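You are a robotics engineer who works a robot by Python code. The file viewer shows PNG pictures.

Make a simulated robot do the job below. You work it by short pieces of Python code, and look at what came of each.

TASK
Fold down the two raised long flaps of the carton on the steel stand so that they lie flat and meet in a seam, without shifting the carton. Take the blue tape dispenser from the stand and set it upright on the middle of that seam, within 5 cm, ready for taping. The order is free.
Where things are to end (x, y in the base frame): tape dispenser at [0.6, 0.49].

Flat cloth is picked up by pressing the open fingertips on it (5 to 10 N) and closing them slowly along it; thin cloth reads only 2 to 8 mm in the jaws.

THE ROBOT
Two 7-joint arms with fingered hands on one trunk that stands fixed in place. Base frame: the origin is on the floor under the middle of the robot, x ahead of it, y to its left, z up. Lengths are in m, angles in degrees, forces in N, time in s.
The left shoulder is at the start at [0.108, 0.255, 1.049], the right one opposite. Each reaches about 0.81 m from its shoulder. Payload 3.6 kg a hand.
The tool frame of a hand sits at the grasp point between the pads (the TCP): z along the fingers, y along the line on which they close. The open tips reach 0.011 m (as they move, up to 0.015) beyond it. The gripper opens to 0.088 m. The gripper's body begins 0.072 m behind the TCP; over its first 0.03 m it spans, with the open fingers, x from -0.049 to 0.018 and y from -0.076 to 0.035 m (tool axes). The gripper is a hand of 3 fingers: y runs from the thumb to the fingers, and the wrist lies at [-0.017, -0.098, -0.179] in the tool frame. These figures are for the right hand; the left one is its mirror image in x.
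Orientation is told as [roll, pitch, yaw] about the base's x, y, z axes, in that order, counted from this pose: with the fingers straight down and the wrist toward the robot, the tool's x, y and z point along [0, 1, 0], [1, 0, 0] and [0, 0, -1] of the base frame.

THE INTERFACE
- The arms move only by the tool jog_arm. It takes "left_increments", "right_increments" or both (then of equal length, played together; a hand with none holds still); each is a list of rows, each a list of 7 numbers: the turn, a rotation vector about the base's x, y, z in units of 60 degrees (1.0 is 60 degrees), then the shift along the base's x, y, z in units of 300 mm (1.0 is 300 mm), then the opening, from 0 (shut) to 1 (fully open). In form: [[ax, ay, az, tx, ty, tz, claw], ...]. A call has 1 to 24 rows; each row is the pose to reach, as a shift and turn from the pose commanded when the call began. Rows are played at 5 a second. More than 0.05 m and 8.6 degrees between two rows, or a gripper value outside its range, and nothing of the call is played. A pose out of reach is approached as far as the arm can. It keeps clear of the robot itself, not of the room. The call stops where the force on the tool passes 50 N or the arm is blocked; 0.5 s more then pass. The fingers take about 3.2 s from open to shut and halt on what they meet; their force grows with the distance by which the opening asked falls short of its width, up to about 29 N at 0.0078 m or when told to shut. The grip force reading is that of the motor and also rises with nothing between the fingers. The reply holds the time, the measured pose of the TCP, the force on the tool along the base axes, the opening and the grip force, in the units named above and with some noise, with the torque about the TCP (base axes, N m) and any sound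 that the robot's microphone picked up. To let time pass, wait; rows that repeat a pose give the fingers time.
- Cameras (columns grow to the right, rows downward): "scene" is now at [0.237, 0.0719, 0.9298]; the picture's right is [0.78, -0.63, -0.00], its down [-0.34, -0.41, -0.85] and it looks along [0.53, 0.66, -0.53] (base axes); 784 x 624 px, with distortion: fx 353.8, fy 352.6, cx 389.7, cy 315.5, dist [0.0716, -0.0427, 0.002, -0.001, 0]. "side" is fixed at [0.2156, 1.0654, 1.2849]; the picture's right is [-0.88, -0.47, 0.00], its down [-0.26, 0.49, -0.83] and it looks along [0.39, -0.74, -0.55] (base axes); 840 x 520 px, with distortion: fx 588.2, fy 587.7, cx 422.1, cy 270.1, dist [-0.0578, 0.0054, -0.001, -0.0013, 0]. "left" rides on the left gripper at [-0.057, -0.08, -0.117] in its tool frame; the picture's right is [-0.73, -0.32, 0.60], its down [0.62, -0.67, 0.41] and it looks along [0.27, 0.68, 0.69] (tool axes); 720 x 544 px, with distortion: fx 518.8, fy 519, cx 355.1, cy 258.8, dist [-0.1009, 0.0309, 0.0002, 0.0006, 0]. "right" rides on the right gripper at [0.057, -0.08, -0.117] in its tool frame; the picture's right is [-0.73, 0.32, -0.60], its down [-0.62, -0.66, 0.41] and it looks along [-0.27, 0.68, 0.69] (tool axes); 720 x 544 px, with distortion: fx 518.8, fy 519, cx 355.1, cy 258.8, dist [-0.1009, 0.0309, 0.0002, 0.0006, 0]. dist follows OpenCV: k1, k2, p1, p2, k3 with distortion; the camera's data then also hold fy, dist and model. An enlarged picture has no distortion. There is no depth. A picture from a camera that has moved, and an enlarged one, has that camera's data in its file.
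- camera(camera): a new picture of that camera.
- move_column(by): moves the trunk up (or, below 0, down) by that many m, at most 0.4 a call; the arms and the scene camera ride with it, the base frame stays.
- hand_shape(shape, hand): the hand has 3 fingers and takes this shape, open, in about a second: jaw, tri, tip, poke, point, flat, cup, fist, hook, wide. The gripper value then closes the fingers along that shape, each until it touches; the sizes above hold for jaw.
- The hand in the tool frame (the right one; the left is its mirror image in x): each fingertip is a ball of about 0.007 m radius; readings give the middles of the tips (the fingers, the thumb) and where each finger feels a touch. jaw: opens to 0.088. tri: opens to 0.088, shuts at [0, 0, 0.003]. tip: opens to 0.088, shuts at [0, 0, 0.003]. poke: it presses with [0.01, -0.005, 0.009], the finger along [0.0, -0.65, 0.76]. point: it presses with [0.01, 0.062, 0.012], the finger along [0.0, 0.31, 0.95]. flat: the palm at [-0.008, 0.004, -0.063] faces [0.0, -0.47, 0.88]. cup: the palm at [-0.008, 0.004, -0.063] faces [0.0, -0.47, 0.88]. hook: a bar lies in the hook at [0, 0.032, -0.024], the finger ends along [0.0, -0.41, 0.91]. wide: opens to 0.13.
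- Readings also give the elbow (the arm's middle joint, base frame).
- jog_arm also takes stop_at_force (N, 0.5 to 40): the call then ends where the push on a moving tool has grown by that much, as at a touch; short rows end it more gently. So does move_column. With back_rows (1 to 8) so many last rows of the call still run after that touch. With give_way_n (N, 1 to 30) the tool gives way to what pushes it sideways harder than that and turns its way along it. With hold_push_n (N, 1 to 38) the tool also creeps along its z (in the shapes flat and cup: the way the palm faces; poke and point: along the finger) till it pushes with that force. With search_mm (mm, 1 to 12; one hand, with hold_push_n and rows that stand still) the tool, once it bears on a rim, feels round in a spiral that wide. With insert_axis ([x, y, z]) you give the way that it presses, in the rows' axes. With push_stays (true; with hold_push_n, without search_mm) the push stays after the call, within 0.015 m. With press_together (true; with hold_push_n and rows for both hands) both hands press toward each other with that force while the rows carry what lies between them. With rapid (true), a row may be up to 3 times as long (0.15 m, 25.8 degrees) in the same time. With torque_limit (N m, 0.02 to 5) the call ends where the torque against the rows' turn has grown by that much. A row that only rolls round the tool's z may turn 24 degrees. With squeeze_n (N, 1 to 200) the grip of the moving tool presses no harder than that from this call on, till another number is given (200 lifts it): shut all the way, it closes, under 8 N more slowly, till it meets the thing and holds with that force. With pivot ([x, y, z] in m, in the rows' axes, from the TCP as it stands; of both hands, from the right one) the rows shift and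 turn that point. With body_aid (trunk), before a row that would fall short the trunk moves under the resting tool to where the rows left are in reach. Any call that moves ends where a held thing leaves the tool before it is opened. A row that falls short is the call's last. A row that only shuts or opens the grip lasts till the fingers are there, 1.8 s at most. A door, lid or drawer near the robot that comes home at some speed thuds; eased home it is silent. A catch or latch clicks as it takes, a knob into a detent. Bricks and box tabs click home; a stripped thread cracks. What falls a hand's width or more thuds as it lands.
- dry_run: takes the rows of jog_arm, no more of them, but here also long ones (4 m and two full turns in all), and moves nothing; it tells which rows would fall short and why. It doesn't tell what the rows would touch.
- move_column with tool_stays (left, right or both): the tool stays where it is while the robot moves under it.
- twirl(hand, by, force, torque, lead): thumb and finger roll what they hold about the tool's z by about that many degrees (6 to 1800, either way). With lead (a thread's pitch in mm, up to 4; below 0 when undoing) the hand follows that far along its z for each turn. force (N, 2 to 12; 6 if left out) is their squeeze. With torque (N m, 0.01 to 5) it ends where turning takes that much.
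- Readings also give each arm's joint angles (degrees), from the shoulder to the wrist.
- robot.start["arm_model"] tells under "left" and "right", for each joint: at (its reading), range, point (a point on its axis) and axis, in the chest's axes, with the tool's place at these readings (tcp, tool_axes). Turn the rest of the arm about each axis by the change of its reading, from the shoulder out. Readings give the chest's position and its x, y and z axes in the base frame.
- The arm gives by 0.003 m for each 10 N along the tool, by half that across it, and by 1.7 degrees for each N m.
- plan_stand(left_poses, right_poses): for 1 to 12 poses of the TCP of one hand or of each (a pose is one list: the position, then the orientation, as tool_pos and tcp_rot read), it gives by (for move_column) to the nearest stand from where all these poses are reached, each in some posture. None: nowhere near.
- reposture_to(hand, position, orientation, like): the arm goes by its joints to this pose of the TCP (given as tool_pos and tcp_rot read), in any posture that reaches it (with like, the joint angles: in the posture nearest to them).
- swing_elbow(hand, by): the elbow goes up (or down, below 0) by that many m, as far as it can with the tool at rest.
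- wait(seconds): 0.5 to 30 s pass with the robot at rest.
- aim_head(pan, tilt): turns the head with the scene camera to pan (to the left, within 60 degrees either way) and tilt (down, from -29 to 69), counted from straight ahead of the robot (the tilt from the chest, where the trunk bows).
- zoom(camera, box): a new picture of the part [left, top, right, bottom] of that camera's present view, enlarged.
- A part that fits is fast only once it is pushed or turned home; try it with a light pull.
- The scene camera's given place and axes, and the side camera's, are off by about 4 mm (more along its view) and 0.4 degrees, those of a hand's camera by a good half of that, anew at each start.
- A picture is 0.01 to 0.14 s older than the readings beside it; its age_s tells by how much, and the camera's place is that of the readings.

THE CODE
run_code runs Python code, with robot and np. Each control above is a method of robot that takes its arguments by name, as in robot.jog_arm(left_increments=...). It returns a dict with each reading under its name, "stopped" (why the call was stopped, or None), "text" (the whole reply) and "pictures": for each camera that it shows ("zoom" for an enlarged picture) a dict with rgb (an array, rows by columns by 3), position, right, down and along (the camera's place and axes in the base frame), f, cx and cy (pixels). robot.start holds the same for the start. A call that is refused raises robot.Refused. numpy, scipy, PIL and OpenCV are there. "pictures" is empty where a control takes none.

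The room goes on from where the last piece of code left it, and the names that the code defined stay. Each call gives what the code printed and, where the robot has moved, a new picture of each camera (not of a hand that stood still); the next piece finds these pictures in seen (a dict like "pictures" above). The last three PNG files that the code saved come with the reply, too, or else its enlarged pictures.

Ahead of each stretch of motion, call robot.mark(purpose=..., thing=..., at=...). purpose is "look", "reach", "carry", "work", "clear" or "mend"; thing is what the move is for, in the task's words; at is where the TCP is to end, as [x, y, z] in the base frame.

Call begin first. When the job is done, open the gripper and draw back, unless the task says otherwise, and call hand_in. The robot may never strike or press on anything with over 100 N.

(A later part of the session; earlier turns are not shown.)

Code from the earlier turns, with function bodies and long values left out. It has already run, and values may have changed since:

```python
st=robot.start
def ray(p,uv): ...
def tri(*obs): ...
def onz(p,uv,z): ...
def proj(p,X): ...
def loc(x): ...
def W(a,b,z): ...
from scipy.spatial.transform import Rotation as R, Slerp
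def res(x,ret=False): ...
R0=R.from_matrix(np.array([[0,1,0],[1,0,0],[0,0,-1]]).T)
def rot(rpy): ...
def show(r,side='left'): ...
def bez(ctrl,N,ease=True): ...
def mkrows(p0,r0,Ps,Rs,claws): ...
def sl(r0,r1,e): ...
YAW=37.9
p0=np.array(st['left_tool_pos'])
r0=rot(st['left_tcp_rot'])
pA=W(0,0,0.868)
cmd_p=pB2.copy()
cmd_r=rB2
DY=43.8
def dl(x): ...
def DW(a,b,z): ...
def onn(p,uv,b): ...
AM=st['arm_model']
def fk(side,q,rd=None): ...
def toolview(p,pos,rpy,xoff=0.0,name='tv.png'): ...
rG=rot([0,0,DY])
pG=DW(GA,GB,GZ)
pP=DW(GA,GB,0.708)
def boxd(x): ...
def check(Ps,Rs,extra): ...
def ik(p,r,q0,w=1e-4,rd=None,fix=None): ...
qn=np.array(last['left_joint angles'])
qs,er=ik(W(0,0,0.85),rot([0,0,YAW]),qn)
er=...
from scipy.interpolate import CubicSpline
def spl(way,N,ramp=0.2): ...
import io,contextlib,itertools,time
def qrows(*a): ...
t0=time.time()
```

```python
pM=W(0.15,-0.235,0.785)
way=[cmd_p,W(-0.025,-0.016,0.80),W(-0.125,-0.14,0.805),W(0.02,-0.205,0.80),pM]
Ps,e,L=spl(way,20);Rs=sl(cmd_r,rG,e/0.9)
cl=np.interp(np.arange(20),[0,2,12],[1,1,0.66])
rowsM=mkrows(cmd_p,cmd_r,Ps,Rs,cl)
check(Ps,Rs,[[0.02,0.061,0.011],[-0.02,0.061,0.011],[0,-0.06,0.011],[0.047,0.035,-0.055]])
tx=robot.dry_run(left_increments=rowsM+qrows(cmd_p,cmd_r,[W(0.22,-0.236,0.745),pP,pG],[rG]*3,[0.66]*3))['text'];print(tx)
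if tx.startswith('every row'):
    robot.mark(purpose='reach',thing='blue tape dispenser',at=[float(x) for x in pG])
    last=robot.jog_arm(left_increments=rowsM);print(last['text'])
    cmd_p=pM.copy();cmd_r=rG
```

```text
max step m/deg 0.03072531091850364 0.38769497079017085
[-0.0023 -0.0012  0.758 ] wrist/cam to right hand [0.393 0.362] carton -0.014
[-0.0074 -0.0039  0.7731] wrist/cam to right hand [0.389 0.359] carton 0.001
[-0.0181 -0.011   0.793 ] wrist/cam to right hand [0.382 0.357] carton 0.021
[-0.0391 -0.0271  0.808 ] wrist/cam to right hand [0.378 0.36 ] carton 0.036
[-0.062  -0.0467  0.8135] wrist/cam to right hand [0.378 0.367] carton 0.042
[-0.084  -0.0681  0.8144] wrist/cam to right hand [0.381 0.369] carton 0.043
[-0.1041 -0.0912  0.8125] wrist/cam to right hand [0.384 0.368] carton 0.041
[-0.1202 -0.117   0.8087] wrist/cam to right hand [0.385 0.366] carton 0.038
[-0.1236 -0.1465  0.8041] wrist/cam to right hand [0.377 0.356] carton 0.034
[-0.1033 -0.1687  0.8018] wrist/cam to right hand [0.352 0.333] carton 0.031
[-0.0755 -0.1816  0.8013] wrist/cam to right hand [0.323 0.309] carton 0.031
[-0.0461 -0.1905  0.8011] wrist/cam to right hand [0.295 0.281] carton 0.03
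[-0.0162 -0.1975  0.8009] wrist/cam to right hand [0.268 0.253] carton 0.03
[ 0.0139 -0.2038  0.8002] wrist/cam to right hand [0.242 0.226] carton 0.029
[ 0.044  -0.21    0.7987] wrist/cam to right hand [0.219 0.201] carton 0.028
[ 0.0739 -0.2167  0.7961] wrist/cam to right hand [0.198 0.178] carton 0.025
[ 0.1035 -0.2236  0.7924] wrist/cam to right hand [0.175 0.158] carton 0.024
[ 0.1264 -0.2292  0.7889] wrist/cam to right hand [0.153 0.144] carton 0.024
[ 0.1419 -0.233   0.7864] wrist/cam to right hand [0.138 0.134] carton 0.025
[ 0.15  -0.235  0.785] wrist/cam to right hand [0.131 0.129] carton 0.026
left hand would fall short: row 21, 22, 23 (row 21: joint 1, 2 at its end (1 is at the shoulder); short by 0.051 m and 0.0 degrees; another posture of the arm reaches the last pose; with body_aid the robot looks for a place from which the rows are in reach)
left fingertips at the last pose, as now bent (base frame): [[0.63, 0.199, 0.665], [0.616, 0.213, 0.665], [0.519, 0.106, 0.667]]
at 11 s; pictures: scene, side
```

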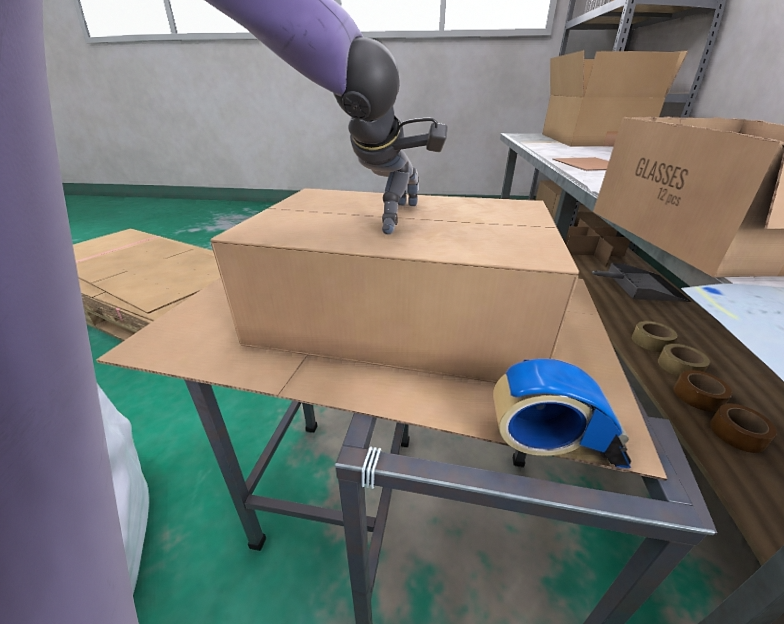

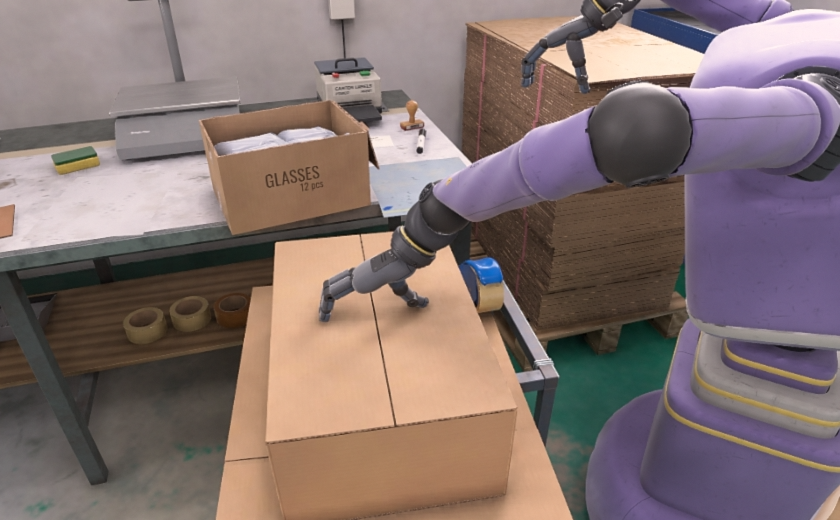

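```python
def track(q,pa,ra,pb,rb,N=5):
    for s_,r in zip(np.linspace(0,1,N+1)[1:],sl(ra,rb,np.linspace(0,1,N+1)[1:])): q,er=ik(pa+(pb-pa)*s_,r,q)
    return q
hp=np.array([[0.02,0.061,0.011],[-0.02,0.061,0.011],[0,-0.06,0.011]])
for S in [(0,0,0.88),(-0.03,-0.06,0.87),(-0.04,-0.11,0.87),(-0.02,-0.15,0.86),(-0.07,-0.11,0.87)]:
    qs=track(qn,cmd_p,cmd_r,W(*S),rot([0,0,39]))
    for E,ez in [((0.05,-0.17,0.84),1.0),((0.05,-0.17,0.84),1.05),((0.12,-0.2,0.83),1.0),((0.12,-0.2,0.83),1.05)]:
        qe,er=ik(W(*E),rG,np.array([70,40,-80,110,60,-90,90.]),fix=lambda q,Pn:Pn[3,2]-ez)
        F=[fk('left',qs+(qe-qs)*s_) for s_ in np.linspace(0,1,21)];Pp=np.array([f[0][-1] for f in F])
        L=np.linalg.norm(np.diff(Pp,axis=0),axis=1).sum()+np.linalg.norm(W(*S)-cmd_p)+np.linalg.norm(W(*E)-pP)
        print(S,qs.round(0),E,qe.round(0),round(er,3),'L',round(L,3),'minz',Pp[:,2].min().round(3),'clear',round(min(boxd(x) for f in F for x in hp@f[1]+f[0][-1]),3))
```

```text
(0, 0, 0.88) [-36. 117.  37.  96.  68. -60.  77.] (0.05, -0.17, 0.84) [  80.   67.  -70.  130.   46. -103.   99.] 0.0 L 0.796 minz 0.806 clear 0.026
(0, 0, 0.88) [-36. 117.  37.  96.  68. -60.  77.] (0.05, -0.17, 0.84) [105.  68. -99. 130.  51. -95. 107.] 0.0 L 0.814 minz 0.797 clear 0.013
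(0, 0, 0.88) [-36. 117.  37.  96.  68. -60.  77.] (0.12, -0.2, 0.83) [  89.   52.  -81.  125.   47. -108.  110.] 0.0 L 0.844 minz 0.766 clear -0.022
(0, 0, 0.88) [-36. 117.  37.  96.  68. -60.  77.] (0.12, -0.2, 0.83) [ 105.   52. -100.  125.   53. -100.  117.] 0.0 L 0.845 minz 0.763 clear -0.03
(-0.03, -0.06, 0.87) [-29. 104.  36. 113.  59. -69.  81.] (0.05, -0.17, 0.84) [  80.   67.  -70.  130.   46. -103.   99.] 0.0 L 0.651 minz 0.813 clear 0.033
(-0.03, -0.06, 0.87) [-29. 104.  36. 113.  59. -69.  81.] (0.05, -0.17, 0.84) [105.  68. -99. 130.  51. -95. 107.] 0.0 L 0.653 minz 0.806 clear 0.023
(-0.03, -0.06, 0.87) [-29. 104.  36. 113.  59. -69.  81.] (0.12, -0.2, 0.83) [  89.   52.  -81.  125.   47. -108.  110.] 0.0 L 0.691 minz 0.778 clear -0.009
(-0.03, -0.06, 0.87) [-29. 104.  36. 113.  59. -69.  81.] (0.12, -0.2, 0.83) [ 105.   52. -100.  125.   53. -100.  117.] 0.0 L 0.688 minz 0.776 clear -0.016
(-0.04, -0.11, 0.87) [-25.  96.  36. 125.  55. -79.  83.] (0.05, -0.17, 0.84) [  80.   67.  -70.  130.   46. -103.   99.] 0.0 L 0.601 minz 0.82 clear 0.041
(-0.04, -0.11, 0.87) [-25.  96.  36. 125.  55. -79.  83.] (0.05, -0.17, 0.84) [105.  68. -99. 130.  51. -95. 107.] 0.0 L 0.6 minz 0.814 clear 0.032
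(-0.04, -0.11, 0.87) [-25.  96.  36. 125.  55. -79.  83.] (0.12, -0.2, 0.83) [  89.   52.  -81.  125.   47. -108.  110.] 0.0 L 0.637 minz 0.79 clear 0.003
(-0.04, -0.11, 0.87) [-25.  96.  36. 125.  55. -79.  83.] (0.12, -0.2, 0.83) [ 105.   52. -100.  125.   53. -100.  117.] 0.0 L 0.638 minz 0.788 clear -0.003
(-0.02, -0.15, 0.86) [-28.  99.  36. 133.  53. -81.  93.] (0.05, -0.17, 0.84) [  80.   67.  -70.  130.   46. -103.   99.] 0.0 L 0.614 minz 0.82 clear 0.042
(-0.02, -0.15, 0.86) [-28.  99.  36. 133.  53. -81.  93.] (0.05, -0.17, 0.84) [105.  68. -99. 130.  51. -95. 107.] 0.0 L 0.613 minz 0.814 clear 0.031
(-0.02, -0.15, 0.86) [-28.  99.  36. 133.  53. -81.  93.] (0.12, -0.2, 0.83) [  89.   52.  -81.  125.   47. -108.  110.] 0.0 L 0.645 minz 0.791 clear 0.004
(-0.02, -0.15, 0.86) [-28.  99.  36. 133.  53. -81.  93.] (0.12, -0.2, 0.83) [ 105.   52. -100.  125.   53. -100.  117.] 0.0 L 0.644 minz 0.788 clear -0.003
(-0.07, -0.11, 0.87) [-25.  87.  40. 126.  53. -82.  75.] (0.05, -0.17, 0.84) [  80.   67.  -70.  130.   46. -103.   99.] 0.0 L 0.591 minz 0.821 clear 0.041
(-0.07, -0.11, 0.87) [-25.  87.  40. 126.  53. -82.  75.] (0.05, -0.17, 0.84) [105.  68. -99. 130.  51. -95. 107.] 0.0 L 0.599 minz 0.818 clear 0.035
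(-0.07, -0.11, 0.87) [-25.  87.  40. 126.  53. -82.  75.] (0.12, -0.2, 0.83) [  89.   52.  -81.  125.   47. -108.  110.] 0.0 L 0.629 minz 0.793 clear 0.005
(-0.07, -0.11, 0.87) [-25.  87.  40. 126.  53. -82.  75.] (0.12, -0.2, 0.83) [ 105.   52. -100.  125.   53. -100.  117.] 0.0 L 0.639 minz 0.793 clear 0.001
at 11 s; pictures: none, as the robot has not moved
```

```python
pS=W(-0.04,-0.11,0.865);rS=rot([0,0,39])
Ps,e=bez([cmd_p,W(0,0,0.83),pS],9)
rows=mkrows(cmd_p,cmd_r,Ps,sl(cmd_r,rS,e),np.interp(np.arange(9),[0,1,7],[1,1,0.66]))
robot.mark(purpose='clear',thing='the two long flaps of the carton',at=[float(x) for x in pS])
last=robot.jog_arm(left_increments=rows);print(last['text'])
cmd_p=pS.copy();cmd_r=rS
```

```text
max step m/deg 0.027923215376867153 0.2349029340079643
t: 13.1
left_tool_pos: [0.4867, 0.4556, 0.8674]
left_tcp_rot: [0.3, 0.1, 38.8]
left_force: [-0.3, 0.4, -0.2]
left_wrist_torque: [-0.01, 0.01, 0.0]
left_opening: 0.0796
left_grasp_force: 0.0
left_shape: wide
left_fingertips: [[-0.0101, 0.0477, 0.0044], [0.0096, 0.0468, 0.0042], [0.0001, -0.0459, 0.0034]]
left_joint angles: [-19.9, 95.8, 30.3, 126.1, 55.1, -78.5, 83.4]
left_elbow: [0.153, 0.5622, 1.0727]
right_tool_pos: [0.4881, 0.0472, 0.9948]
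right_tcp_rot: [0.0, 0.1, -0.1]
right_force: [0.2, -0.3, 0.5]
right_wrist_torque: [0.0, -0.01, -0.03]
right_opening: 0.0876
right_grasp_force: 0.0
right_shape: jaw
right_fingertips: [[0.0098, 0.0509, 0.0026], [-0.0099, 0.0507, 0.0024], [-0.0006, -0.0508, 0.0007]]
right_joint angles: [123.2, 6.2, -85.7, 103.5, -106.1, 96.2, -84.2]
right_elbow: [0.4035, -0.261, 1.1543]
left joints allow a turn about the tool's z of: [230.0, -120.0]
trunk travel left (down, up): [-0.194, 0.563]
chest position: [0.0931, 0.0023, 1.0532]
chest axes: [[0.9725, -0.0003, -0.233], [0.0, 1.0, -0.0014], [0.233, 0.0013, 0.9725]]
head pan, tilt: [51.1, 32.1]
at 13 s; pictures: scene, left, side
```

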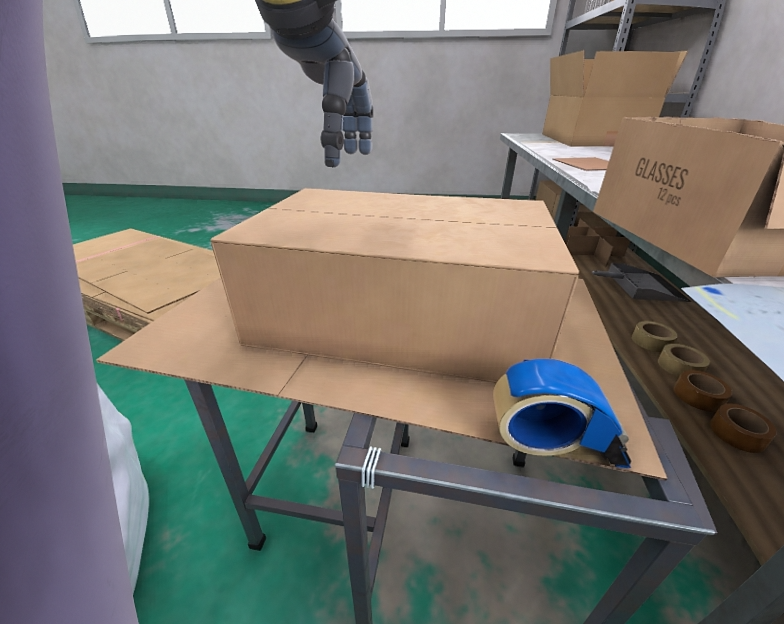

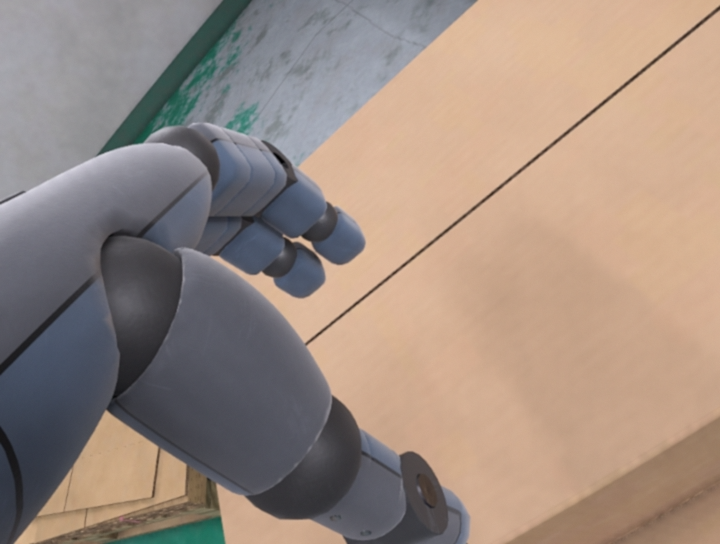

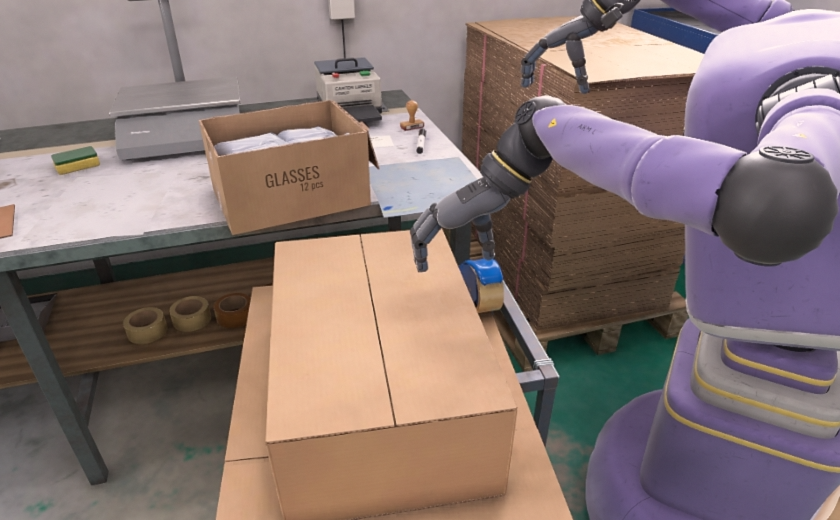

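```python
pE=W(0.05,-0.17,0.84)
robot.mark(purpose='reach',thing='blue tape dispenser',at=[float(x) for x in pG])
last=robot.reposture_to(hand='left',position=[float(x) for x in pE],orientation=[0,0,DY],like=[84,67,-75,130,47,-102,100]);print(last['text'])
cmd_p=pE.copy();cmd_r=rG
Ps,e=bez([cmd_p,W(0.13,-0.25,0.81),W(0.235,-0.24,0.76),pP],11)
rowsP=mkrows(cmd_p,cmd_r,Ps,[rG]*11,[0.66]*11)
check(Ps,[rG]*11,[[0.02,0.057,0.011],[-0.02,0.057,0.011],[0,-0.06,0.011],[0.047,0.035,-0.055]])
print(robot.dry_run(left_increments=rowsP+qrows(cmd_p,cmd_r,[pG],[rG],[0.66]))['text'])
```

```text
t: 17.9
left_tool_pos: [0.4944, 0.3488, 0.8409]
left_tcp_rot: [-0.4, 0.3, 43.9]
left_force: [0.2, 0.5, 0.2]
left_wrist_torque: [0.03, 0.01, -0.01]
left_opening: 0.08
left_grasp_force: 0.1
left_shape: wide
left_fingertips: [[-0.0106, 0.0496, 0.0036], [0.0108, 0.0503, 0.0028], [-0.0006, -0.0499, 0.001]]
left_joint angles: [-31.0, 127.1, 29.2, 130.8, 60.0, -72.8, 121.8]
left_elbow: [0.2654, 0.4953, 1.1738]
right_tool_pos: [0.4883, 0.0476, 0.9953]
right_tcp_rot: [0.0, 0.1, -0.1]
right_force: [0.1, 0.0, -0.1]
right_wrist_torque: [-0.02, -0.02, 0.01]
right_opening: 0.0876
right_grasp_force: 0.1
right_shape: jaw
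right_fingertips: [[0.0098, 0.0509, 0.0026], [-0.0099, 0.0507, 0.0024], [-0.0006, -0.0508, 0.0007]]
right_joint angles: [123.5, 6.0, -85.5, 103.4, -105.9, 96.4, -84.3]
right_elbow: [0.4048, -0.2565, 1.16]
trunk travel left (down, up): [-0.194, 0.563]
chest position: [0.0936, 0.0011, 1.0508]
chest axes: [[0.9721, -0.0003, -0.2345], [0.0, 1.0, -0.0011], [0.2345, 0.001, 0.9721]]
head pan, tilt: [51.1, 32.1]
max step m/deg 0.033863280768629475 0.0
[ 0.0569 -0.1766  0.8374] wrist/cam to right hand [0.203 0.199] carton 0.066
[ 0.0697 -0.1876  0.8324] wrist/cam to right hand [0.191 0.185] carton 0.061
[ 0.0884 -0.2009  0.8247] wrist/cam to right hand [0.176 0.166] carton 0.054
[ 0.1124 -0.2143  0.8142] wrist/cam to right hand [0.163 0.145] carton 0.044
[ 0.1402 -0.2253  0.8009] wrist/cam to right hand [0.141 0.127] carton 0.034
[ 0.1693 -0.2325  0.7851] wrist/cam to right hand [0.117 0.116] carton 0.028
[ 0.1968 -0.2355  0.7676] wrist/cam to right hand [0.102 0.116] carton 0.027
[ 0.2199 -0.2349  0.7493] wrist/cam to right hand [0.102 0.128] carton 0.027
[ 0.2362 -0.2321  0.7317] wrist/cam to right hand [0.111 0.143] carton 0.027
[ 0.2452 -0.2287  0.7171] wrist/cam to right hand [0.119 0.158] carton 0.024
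[ 0.2485 -0.2264  0.708 ] wrist/cam to right hand [0.124 0.168] carton 0.022
left hand would fall short: row 7, 8, 9, 10, 11, 12 (row 7: joint 1, 2 at its end (1 is at the shoulder); short by 0.019 m and 0.0 degrees; another posture of the arm reaches the last pose; with body_aid the robot looks for a place from which the rows are in reach)
left fingertips at the last pose, as now bent (base frame): [[0.615, 0.184, 0.649], [0.601, 0.199, 0.649], [0.536, 0.122, 0.651]]
at 18 s; pictures: scene, left, side
```

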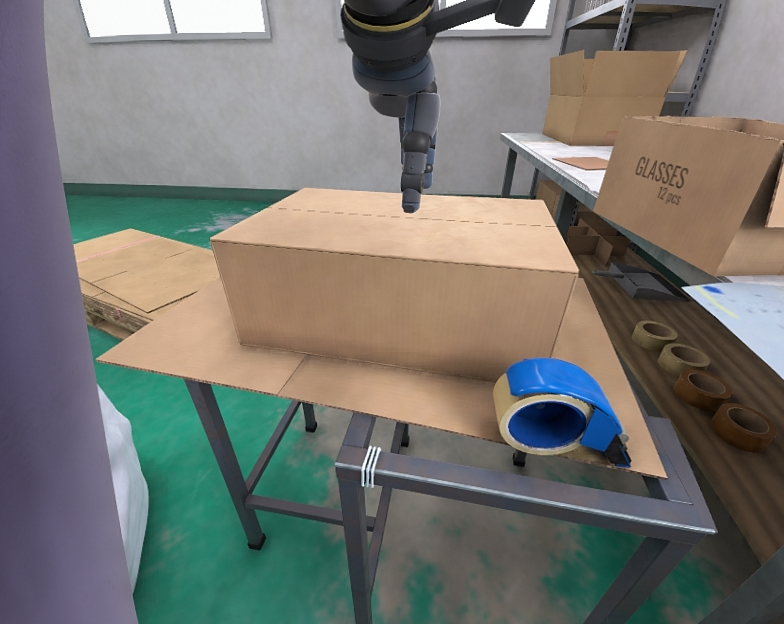

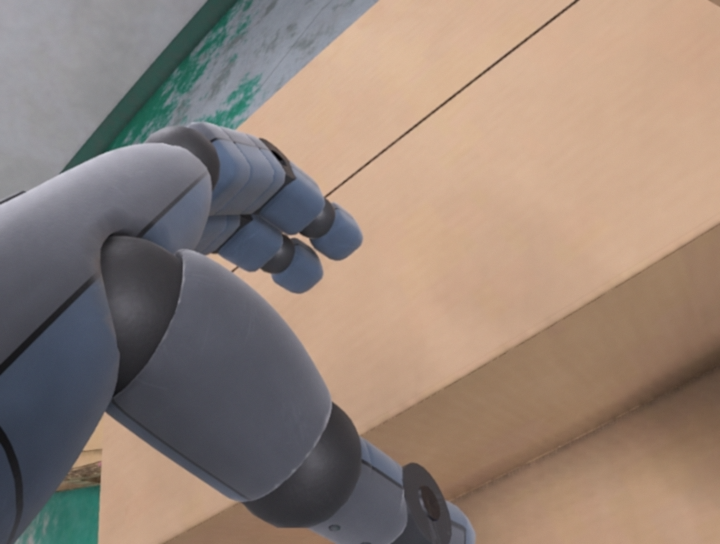

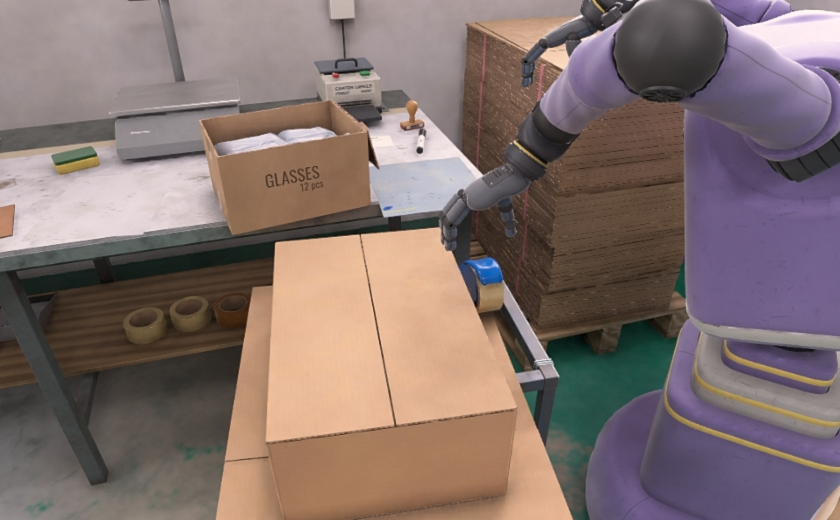

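```python
print(last['stopped'])
qn=np.array(last['left_joint angles'])
for V in [(-0.08,-0.17,0.81),(-0.10,-0.17,0.81),(-0.12,-0.17,0.81),(-0.14,-0.17,0.81),(-0.08,-0.20,0.80),(-0.10,-0.20,0.80),(-0.12,-0.20,0.80),(-0.14,-0.20,0.80)]:
    qv=track(qn,cmd_p,cmd_r,W(*V),rG,10);out=[]
    for mn,mz in [(-0.19,0.80),(-0.20,0.795),(-0.21,0.79)]:
        P1,_=bez([cmd_p,W(*V)],7)
        P2,e,L=spl([W(*V),W(0.02,mn,mz),W(0.12,-0.232,0.775),W(0.21,-0.236,0.745),pP],16)
        rw=qrows(cmd_p,cmd_r,list(P1)+list(P2)+[pG],[rG]*24,[0.66]*24)
        out.append(robot.dry_run(left_increments=rw)['text'].split('\n')[0].replace('left hand would fall short:','')[:36])
    print(V,qv.round(0),out)
```

```text
None
(-0.08, -0.17, 0.81) [-21.  76.  27. 138.  39. -89.  83.] ['every row is in reach', 'every row is in reach', 'every row is in reach']
(-0.1, -0.17, 0.81) [-22.  68.  32. 138.  38. -91.  75.] [' row 19, 20, 21, 22, 23, 24 (row 19:', ' row 19, 20, 21, 22, 23, 24 (row 19:', ' row 19, 20, 21, 22, 23, 24 (row 19:']
(-0.12, -0.17, 0.81) [ 18. 118. -37. 138.  40. -54. 113.] ['every row is in reach', 'every row is in reach', 'every row is in reach']
(-0.14, -0.17, 0.81) [-26.  57.  42. 138.  38. -90.  62.] ['every row is in reach', 'every row is in reach', 'every row is in reach']
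(-0.08, -0.2, 0.8) [-16.  67.  22. 143.  34. -95.  80.] ['every row is in reach', 'every row is in reach', 'every row is in reach']
(-0.1, -0.2, 0.8) [-18.  59.  29. 143.  33. -96.  70.] ['every row is in reach', 'every row is in reach', 'every row is in reach']
(-0.12, -0.2, 0.8) [  3. 129. -34. 143.  29. -49. 134.] ['every row is in reach', 'every row is in reach', 'every row is in reach']
(-0.14, -0.2, 0.8) [-23.  48.  40. 143.  33. -95.  57.] ['every row is in reach', 'every row is in reach', 'every row is in reach']
at 18 s; pictures: scene, side
```

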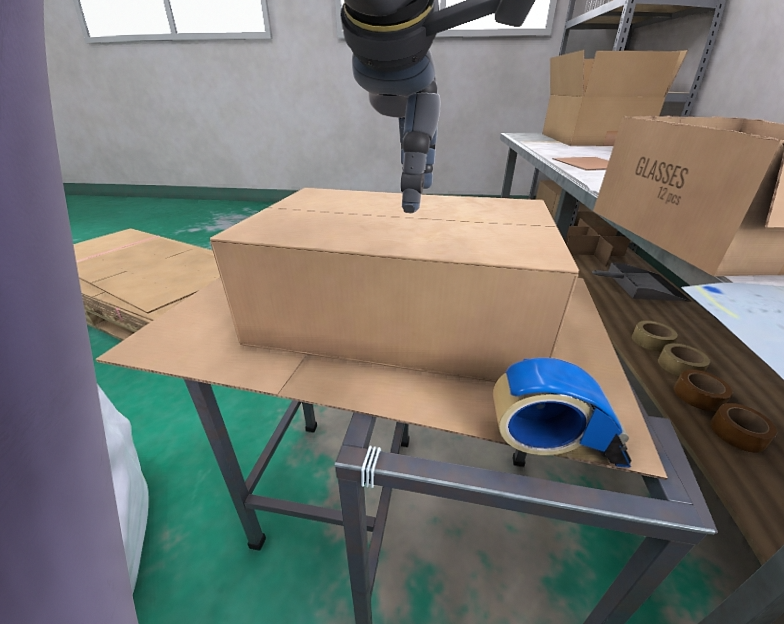

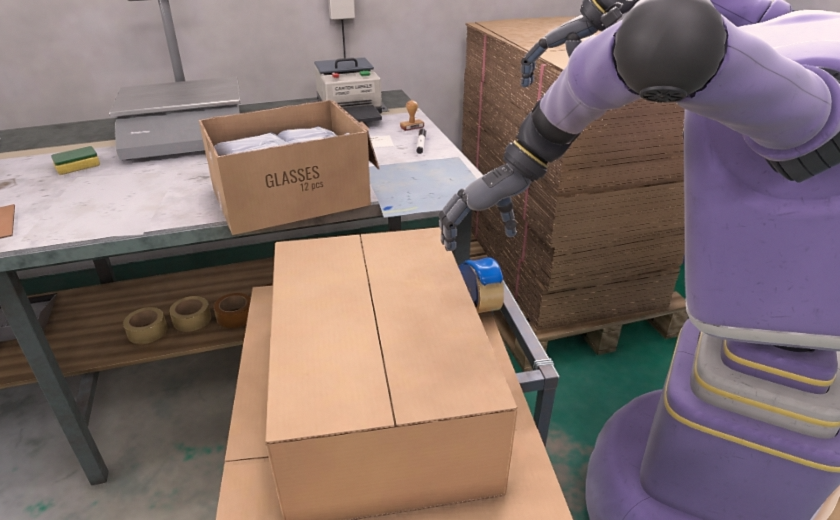

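```python
pV=W(-0.08,-0.19,0.80)
Ps,e=bez([cmd_p,pV],7)
robot.mark(purpose='mend',thing='blue tape dispenser',at=[float(x) for x in pV])
last=robot.jog_arm(left_increments=mkrows(cmd_p,cmd_r,Ps,[rG]*7,[0.66]*7));show(last)
cmd_p=pV.copy()
for mn,mz in [(-0.18,0.81),(-0.19,0.80),(-0.20,0.795),(-0.21,0.79)]:
  for N in (14,18,22):
    P2,e,L=spl([cmd_p,W(0.02,mn,mz),W(0.12,-0.232,0.775),W(0.21,-0.236,0.745),pP],N)
    print(mn,N,robot.dry_run(left_increments=qrows(cmd_p,cmd_r,list(P2)+[pG],[rG]*24,[0.66]*24))['text'].split('\n')[0][:100])
```

```text
max step m/deg 0.027853580560569094 0.0
stopped None
t 20.0
left_tool_pos [0.3989, 0.4377, 0.7992]
left_tcp_rot [0.0, 0.0, 43.8]
left_force [0.5, -0.2, -0.2]
left_wrist_torque [0.02, -0.05, 0.02]
left_opening 0.08
left_grasp_force 0.1
left_fingertips [[-0.0106, 0.0496, 0.0036], [0.0108, 0.0503, 0.0028], [-0.0006, -0.0499, 0.001]]
left_joint angles [11.3, 107.4, -24.7, 142.3, 39.5, -69.4, 113.1]
left_elbow [0.1386, 0.5577, 1.1322]
-0.18 14 every row is in reach
-0.18 18 every row is in reach
-0.18 22 every row is in reach
-0.19 14 every row is in reach
-0.19 18 every row is in reach
-0.19 22 every row is in reach
-0.2 14 every row is in reach
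-0.2 18 every row is in reach
-0.2 22 every row is in reach
-0.21 14 every row is in reach
-0.21 18 every row is in reach
-0.21 22 every row is in reach
at 20 s; pictures: scene, left, side
```

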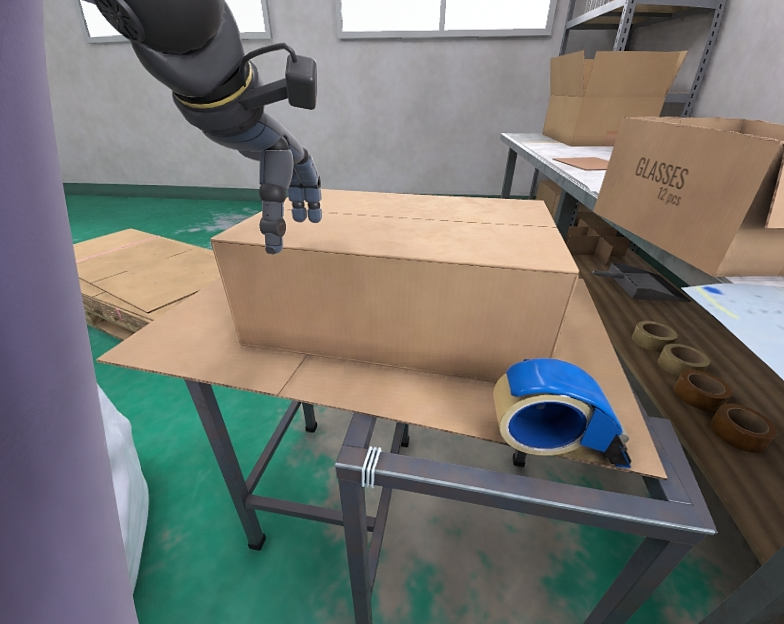

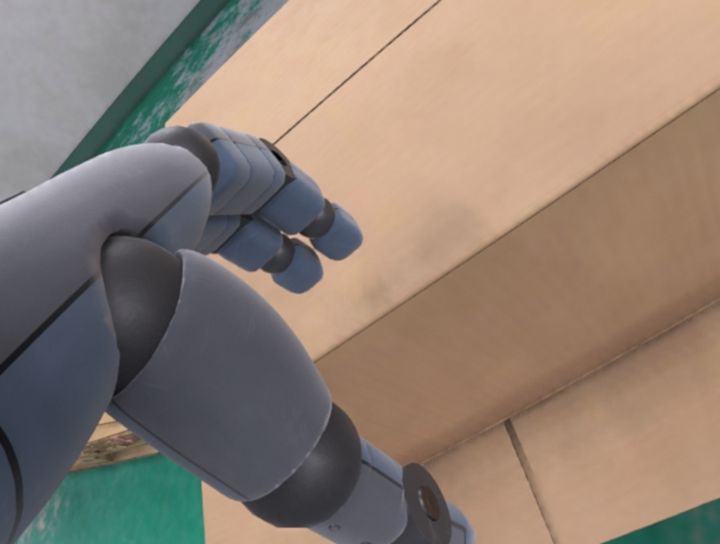

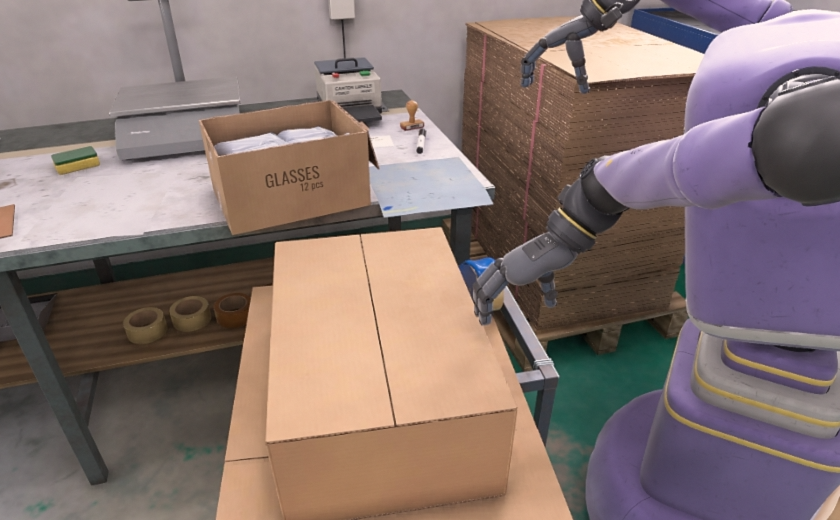

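```python
def jac(q):
    m=AM['left'];Pn=np.array(m['point']+[m['tcp']],float);Ax=np.array(m['axis'],float);T=np.array(m['tool_axes'],float)
    for i in range(7):
        Q=R.from_rotvec(Ax[i]/np.linalg.norm(Ax[i])*np.radians(q[i]-m['at'][i]))
        Pn[i+1:]=Q.apply(Pn[i+1:]-Pn[i])+Pn[i]
        if i<6: Ax[i+1:]=Q.apply(Ax[i+1:])
    Cx=np.array(last['chest axes']);Pn=Pn@Cx;Ax=Ax@Cx
    return np.vstack([np.cross(Ax,Pn[-1]-Pn[:7]).T,Ax.T])
def mn_track(q,Ps,Rs,sub=6):
    q=np.array(q,float);out=[]
    for i in range(1,len(Ps)):
        d=np.r_[Ps[i]-Ps[i-1],(Rs[i]*Rs[i-1].inv()).as_rotvec()]/sub
        for _ in range(sub): q=q+np.degrees(np.linalg.pinv(jac(q))@d)
        out.append(q.copy())
    return out
Ps,e=bez([p0,W(0,-0.01,0.97),W(0,0,0.95),pA],11)
print('check A',mn_track(st['left_joint angles'],[p0]+list(Ps),[r0]+sl(r0,rot([0,0,YAW]),e/0.85))[-1].round(0),'was -44 113 48 98 64 -64 75')
Ps,e=bez([pE,pV],7)
print('check V',mn_track([-31.0,127.1,29.2,130.8,60.0,-72.8,121.8],[pE]+list(Ps),[rG]*8)[-1].round(0),last['left_joint angles'])
for way in ([W(0.02,-0.20,0.795),W(0.12,-0.232,0.775)],[W(-0.02,-0.215,0.785),W(0.05,-0.235,0.765),W(0.12,-0.24,0.75)]):
    P2,e,L=spl([cmd_p]+way+[W(0.21,-0.236,0.74),pP],16)
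    o=mn_track(last['left_joint angles'],[cmd_p]+list(P2),[rG]*17);print(np.array(o)[::2].round(0))
q=np.array(last['left_joint angles'])
for ez in np.arange(1.13,1.03,-0.01):
    q,er=ik(cmd_p,rG,q,fix=lambda q,Pn:Pn[3,2]-ez);print(round(ez,2),q.round(0),'->',mn_track(q,[cmd_p]+list(P2),[rG]*17)[-1].round(0))
```

```text
check A [-45. 112.  49.  98.  63. -64.  75.] was -44 113 48 98 64 -64 75
check V [ 12. 108. -25. 143.  40. -69. 113.] [11.3, 107.4, -24.7, 142.3, 39.5, -69.4, 113.1]
[[   9.  104.  -21.  142.   40.  -73.  111.]
 [  17.   73.  -13.  141.   35. -100.   91.]
 [  34.   58.  -27.  138.   27. -112.   86.]
 [  42.   47.  -36.  135.   21. -119.   86.]
 [  47.   37.  -44.  129.   15. -123.   87.]
 [  50.   29.  -49.  121.   11. -122.   88.]
 [  53.   23.  -53.  110.    8. -118.   89.]
 [  54.   19.  -55.  100.    6. -112.   89.]]
[[   9.  105.  -21.  143.   39.  -73.  112.]
 [  13.   75.  -14.  144.   33.  -99.   94.]
 [  28.   58.  -28.  142.   24. -112.   90.]
 [  36.   47.  -38.  137.   16. -118.   89.]
 [  42.   38.  -45.  129.   11. -120.   88.]
 [  48.   29.  -49.  120.    8. -120.   87.]
 [  52.   22.  -52.  109.    6. -117.   87.]
 [  53.   18.  -54.  100.    4. -112.   88.]]
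1.13 [  9. 108. -23. 141.  40. -69. 113.] -> [  54.   17.  -54.   97.    4. -110.   88.]
1.12 [ 12. 105. -25. 141.  40. -70. 111.] -> [  54.   17.  -54.   97.    5. -110.   88.]
1.11 [ 16. 103. -28. 141.  40. -72. 109.] -> [  55.   18.  -56.   97.    6. -109.   89.]
1.1 [ 21. 102. -32. 141.  40. -73. 107.] -> [  56.   19.  -57.   97.    8. -109.   91.]
1.09 [ 28. 100. -37. 141.  40. -75. 106.] -> [  58.   20.  -60.   97.   10. -109.   93.]
1.08 [ 36.  98. -45. 141.  40. -76. 104.] -> [  60.   21.  -63.   97.   13. -108.   96.]
1.07 [ 48.  97. -56. 141.  39. -78. 102.] -> [  64.   23.  -69.   97.   18. -107.  101.]
1.06 [ 64.  96. -71. 141.  39. -79. 100.] -> [  71.   25.  -78.   97.   26. -104.  108.]
1.05 [ 84.  96. -89. 141.  39. -80.  99.] -> [ 81.  26. -91.  97.  36. -99. 117.]
1.04 [ 104.   96. -108.  141.   39.  -82.   97.] -> [  91.   24. -105.   97.   45.  -93.  124.]
at 20 s; pictures: none, as the robot has not moved
```

```python
P2,e,L=spl([cmd_p,W(0.02,-0.20,0.798),W(0.12,-0.232,0.778),W(0.21,-0.236,0.745),pP],17)
rows=mkrows(cmd_p,cmd_r,P2,[rG]*17,[0.66]*17)
tx=robot.dry_run(left_increments=rows)['text'];print(tx)
if tx.startswith('every row'):
    robot.mark(purpose='reach',thing='blue tape dispenser',at=[float(x) for x in pG])
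    last=robot.jog_arm(left_increments=rows);print(last['text']);cmd_p=pP.copy()
    print(dl(last['left_tool_pos']))
    zc=robot.zoom(camera='scene',box=[470,290,680,480])['pictures']['zoom']
    zsd=robot.zoom(camera='side',box=[420,200,560,320])['pictures']['zoom']
```

```text
max step m/deg 0.02468316915338652 0.0
every row is in reach
left fingertips at the last pose, as now bent (base frame): [[0.615, 0.184, 0.705], [0.601, 0.199, 0.705], [0.536, 0.122, 0.707]]
t: 23.9
left_tool_pos: [0.5724, 0.1575, 0.7076]
left_tcp_rot: [0.0, 0.0, 43.8]
left_force: [0.2, -0.8, -0.2]
left_wrist_torque: [0.01, 0.01, 0.01]
left_opening: 0.08
left_grasp_force: 0.0
left_shape: wide
left_fingertips: [[-0.0106, 0.0496, 0.0036], [0.0108, 0.0503, 0.0028], [-0.0006, -0.0499, 0.001]]
left_joint angles: [69.6, 24.9, -75.8, 98.3, 24.3, -105.7, 106.6]
left_elbow: [0.3565, 0.3604, 0.8887]
right_tool_pos: [0.4885, 0.0467, 0.994]
right_tcp_rot: [0.0, 0.1, -0.1]
right_force: [-0.7, -0.5, 0.7]
right_wrist_torque: [-0.03, 0.02, 0.01]
right_opening: 0.0876
right_grasp_force: 0.0
right_shape: jaw
right_fingertips: [[0.0098, 0.0509, 0.0026], [-0.0099, 0.0507, 0.0024], [-0.0006, -0.0508, 0.0007]]
right_joint angles: [123.5, 6.0, -85.5, 103.4, -105.9, 96.4, -84.2]
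right_elbow: [0.4053, -0.2569, 1.1603]
left joints allow a turn about the tool's z of: [250.0, -80.0]
trunk travel left (down, up): [-0.194, 0.563]
chest position: [0.0928, -0.0001, 1.0519]
chest axes: [[0.972, -0.0001, -0.235], [0.0, 1.0, -0.0005], [0.235, 0.0005, 0.972]]
head pan, tilt: [51.1, 32.1]
[0.0417 0.0272 0.7076]
at 24 s; pictures: scene, left, side, 112_zoom.png, 113_zoom.png
```

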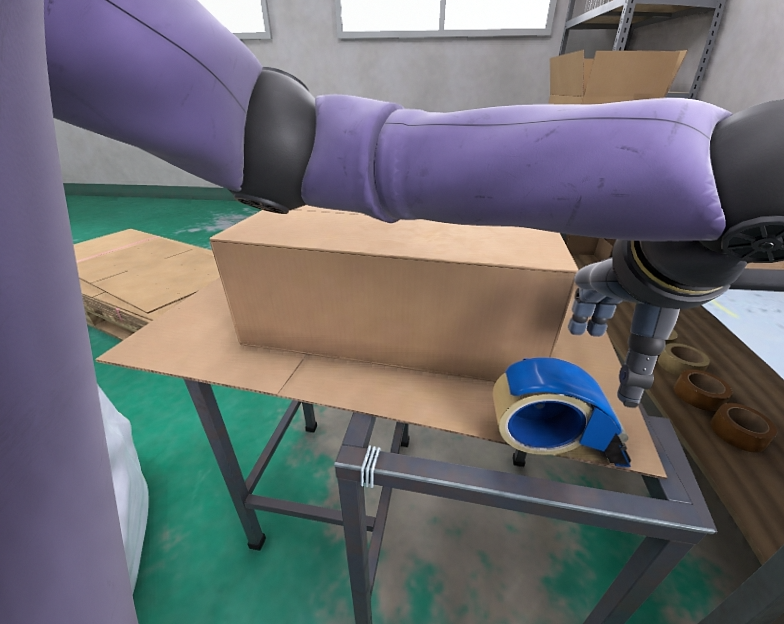

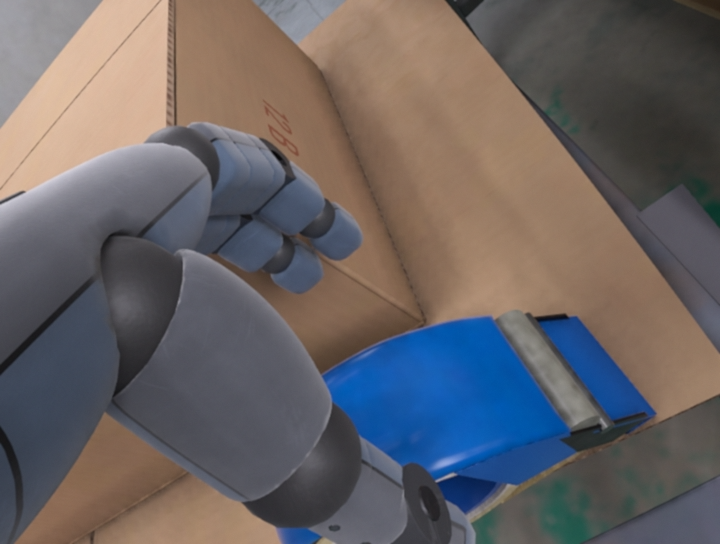

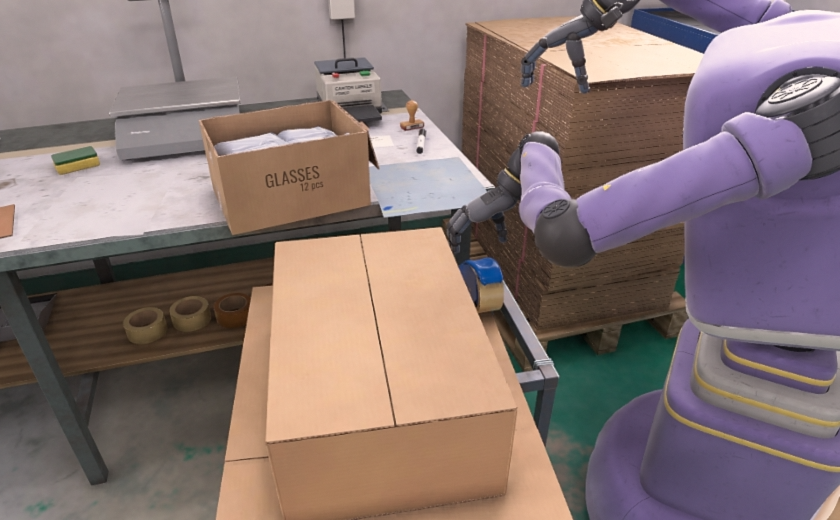

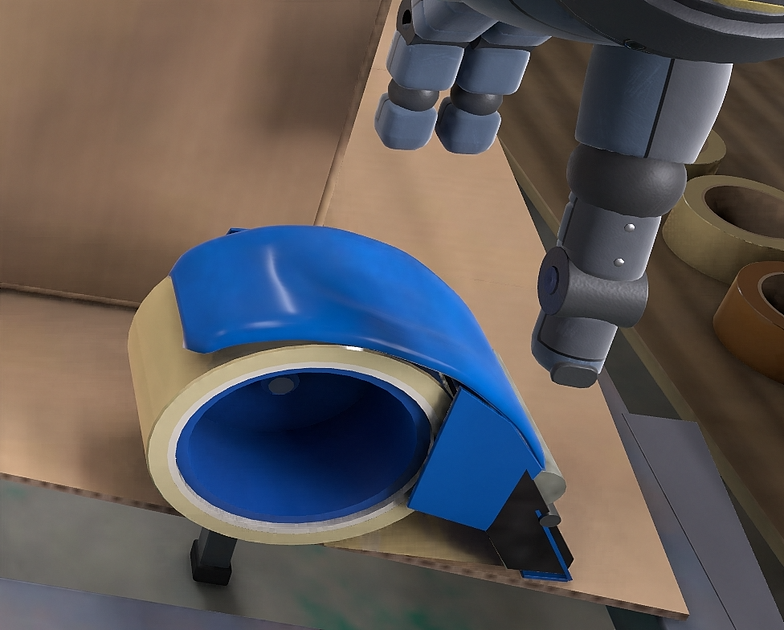

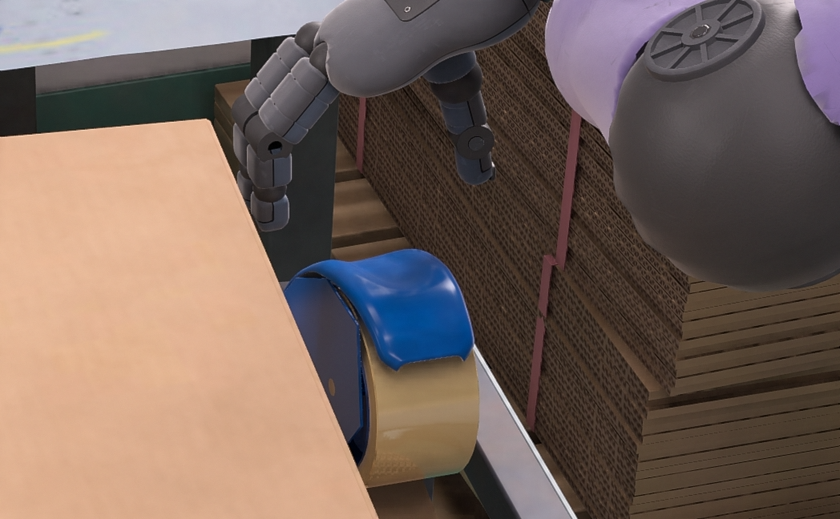

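```python
def tips(rd): return (rot(rd['left_tcp_rot'])*R0).apply(rd['left_fingertips'])+np.array(rd['left_tool_pos'])
pl=seen['left']
print('tips FK',[dl(x) for x in tips(last)])
print('proj scene',proj(zc,tips(last)).round(0),'side',proj(zsd,tips(last)).round(0),'left',proj(pl,tips(last)).round(0))
for name,obs in {'thumb':[(zc,(571,353)),(zsd,(476,168))],'finger':[(zc,(406,128)),(zsd,(271,216))],'hood rear near':[(zc,(185,346)),(zsd,(465,360))],'hood rear far':[(zc,(170,274)),(zsd,(397,371))],'plate corner':[(zc,(233,229)),(zsd,(359,322))],
 'blade near':[(zc,(570,579)),(pl,(656,415))],'sideplate top':[(zc,(460,386)),(pl,(458,474))],'sideplate low':[(zc,(408,506)),(pl,(516,485))],'sideplate3':[(zc,(527,469)),(pl,(560,439))]}.items():
    x,e=tri(*obs);print(name,dl(x),e)
print('blade by left cam',dl(onz(pl,(656,415),0.586)),dl(onz(pl,(577,317),0.586)))
print('hood front corners',dl(onz(pl,(493,319),0.637)),dl(onz(pl,(570,431),0.637)))
```

```text
tips FK [array([0.0523, 0.0768, 0.704 ]), array([0.0309, 0.0775, 0.7048]), array([ 0.0423, -0.0227,  0.7066])]
proj scene [[457. 134.]
 [390. 127.]
 [552. 338.]] side [[257. 194.]
 [271. 217.]
 [474. 168.]] left [[347. 234.]
 [303. 269.]
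 [441. 525.]]
thumb [ 0.0465 -0.0255  0.7043] [0.2, 0.2]
finger [0.035  0.0766 0.7041] [1.4, 1.4]
hood rear near [-0.038   0.0108  0.6614] [0.4, 0.4]
hood rear far [-0.0387  0.0428  0.6627] [0.1, 0.1]
plate corner [-0.0185  0.0529  0.6762] [0.4, 0.4]
blade near [0.095  0.0005 0.5842] [1.5, 1.5]
sideplate top [ 0.037  -0.0023  0.6676] [0.6, 0.6]
sideplate low [ 0.0366 -0.0007  0.6131] [1.5, 1.5]
sideplate3 [ 0.0652 -0.0014  0.6356] [1.5, 1.5]
blade by left cam [0.094  0.0013 0.586 ] [0.0936 0.0561 0.586 ]
hood front corners [0.0679 0.0531 0.637 ] [ 0.0689 -0.0001  0.637 ]
at 24 s; pictures: none, as the robot has not moved
```

```python
pG=DW(0.041,0.0262,0.652)
Ps,e=bez([cmd_p,pG],6)
robot.mark(purpose='reach',thing='blue tape dispenser',at=[float(x) for x in pG])
last=robot.jog_arm(left_increments=mkrows(cmd_p,cmd_r,list(Ps)+[pG,pG],[rG]*8,[0.66]*6+[0,0]));print(last['text']);cmd_p=pG.copy()
print(dl(last['left_tool_pos']),[dl(x) for x in tips(last)])
zc2=robot.zoom(camera='scene',box=[470,290,680,480])['pictures']['zoom']
zsd2=robot.zoom(camera='side',box=[420,200,560,320])['pictures']['zoom']
```

```text
max step m/deg 0.012835563422306651 0.0
t: 27.8
left_tool_pos: [0.5704, 0.157, 0.6516]
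left_tcp_rot: [0.0, 0.0, 43.9]
left_force: [-0.4, -0.5, 1.0]
left_mean force: [-0.46, -0.18, -0.15]
left_wrist_torque: [-0.04, -0.02, 0.05]
left_opening: 0.0443
left_grasp_force: 29.0
left_shape: wide
left_fingertips: [[-0.0103, 0.0347, 0.0028], [0.0101, 0.0352, 0.0033], [0.0, -0.0287, 0.0027]]
left_touch: [[-0.0105, 0.0312, 0.0044], [0.0104, 0.0305, 0.0034], [0.0001, -0.0242, 0.0029]]
left_joint angles: [64.8, 23.4, -77.9, 92.1, 19.6, -98.9, 107.8]
left_elbow: [0.3452, 0.3538, 0.8679]
right_tool_pos: [0.4885, 0.0466, 0.994]
right_tcp_rot: [0.0, 0.1, -0.1]
right_force: [-0.3, 0.1, -0.4]
right_mean force: [-0.03, -0.15, -0.08]
right_wrist_torque: [-0.03, 0.01, 0.01]
right_opening: 0.0876
right_grasp_force: 0.1
right_shape: jaw
right_fingertips: [[0.0098, 0.0509, 0.0026], [-0.0099, 0.0507, 0.0024], [-0.0006, -0.0508, 0.0007]]
right_joint angles: [123.5, 6.0, -85.5, 103.4, -105.9, 96.4, -84.2]
right_elbow: [0.4053, -0.2569, 1.1603]
left joints allow a turn about the tool's z of: [90.0, -110.0]
trunk travel left (down, up): [-0.194, 0.563]
chest position: [0.0927, -0.0002, 1.0519]
chest axes: [[0.972, -0.0001, -0.2349], [0.0, 1.0, -0.0004], [0.2349, 0.0004, 0.972]]
head pan, tilt: [51.1, 32.1]
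[0.0407 0.0254 0.6516] [array([0.0509, 0.0601, 0.6488]), array([0.0305, 0.0606, 0.6483]), array([ 0.0408, -0.0033,  0.6489])]
at 28 s; pictures: scene, left, side, 116_zoom.png, 117_zoom.png
```

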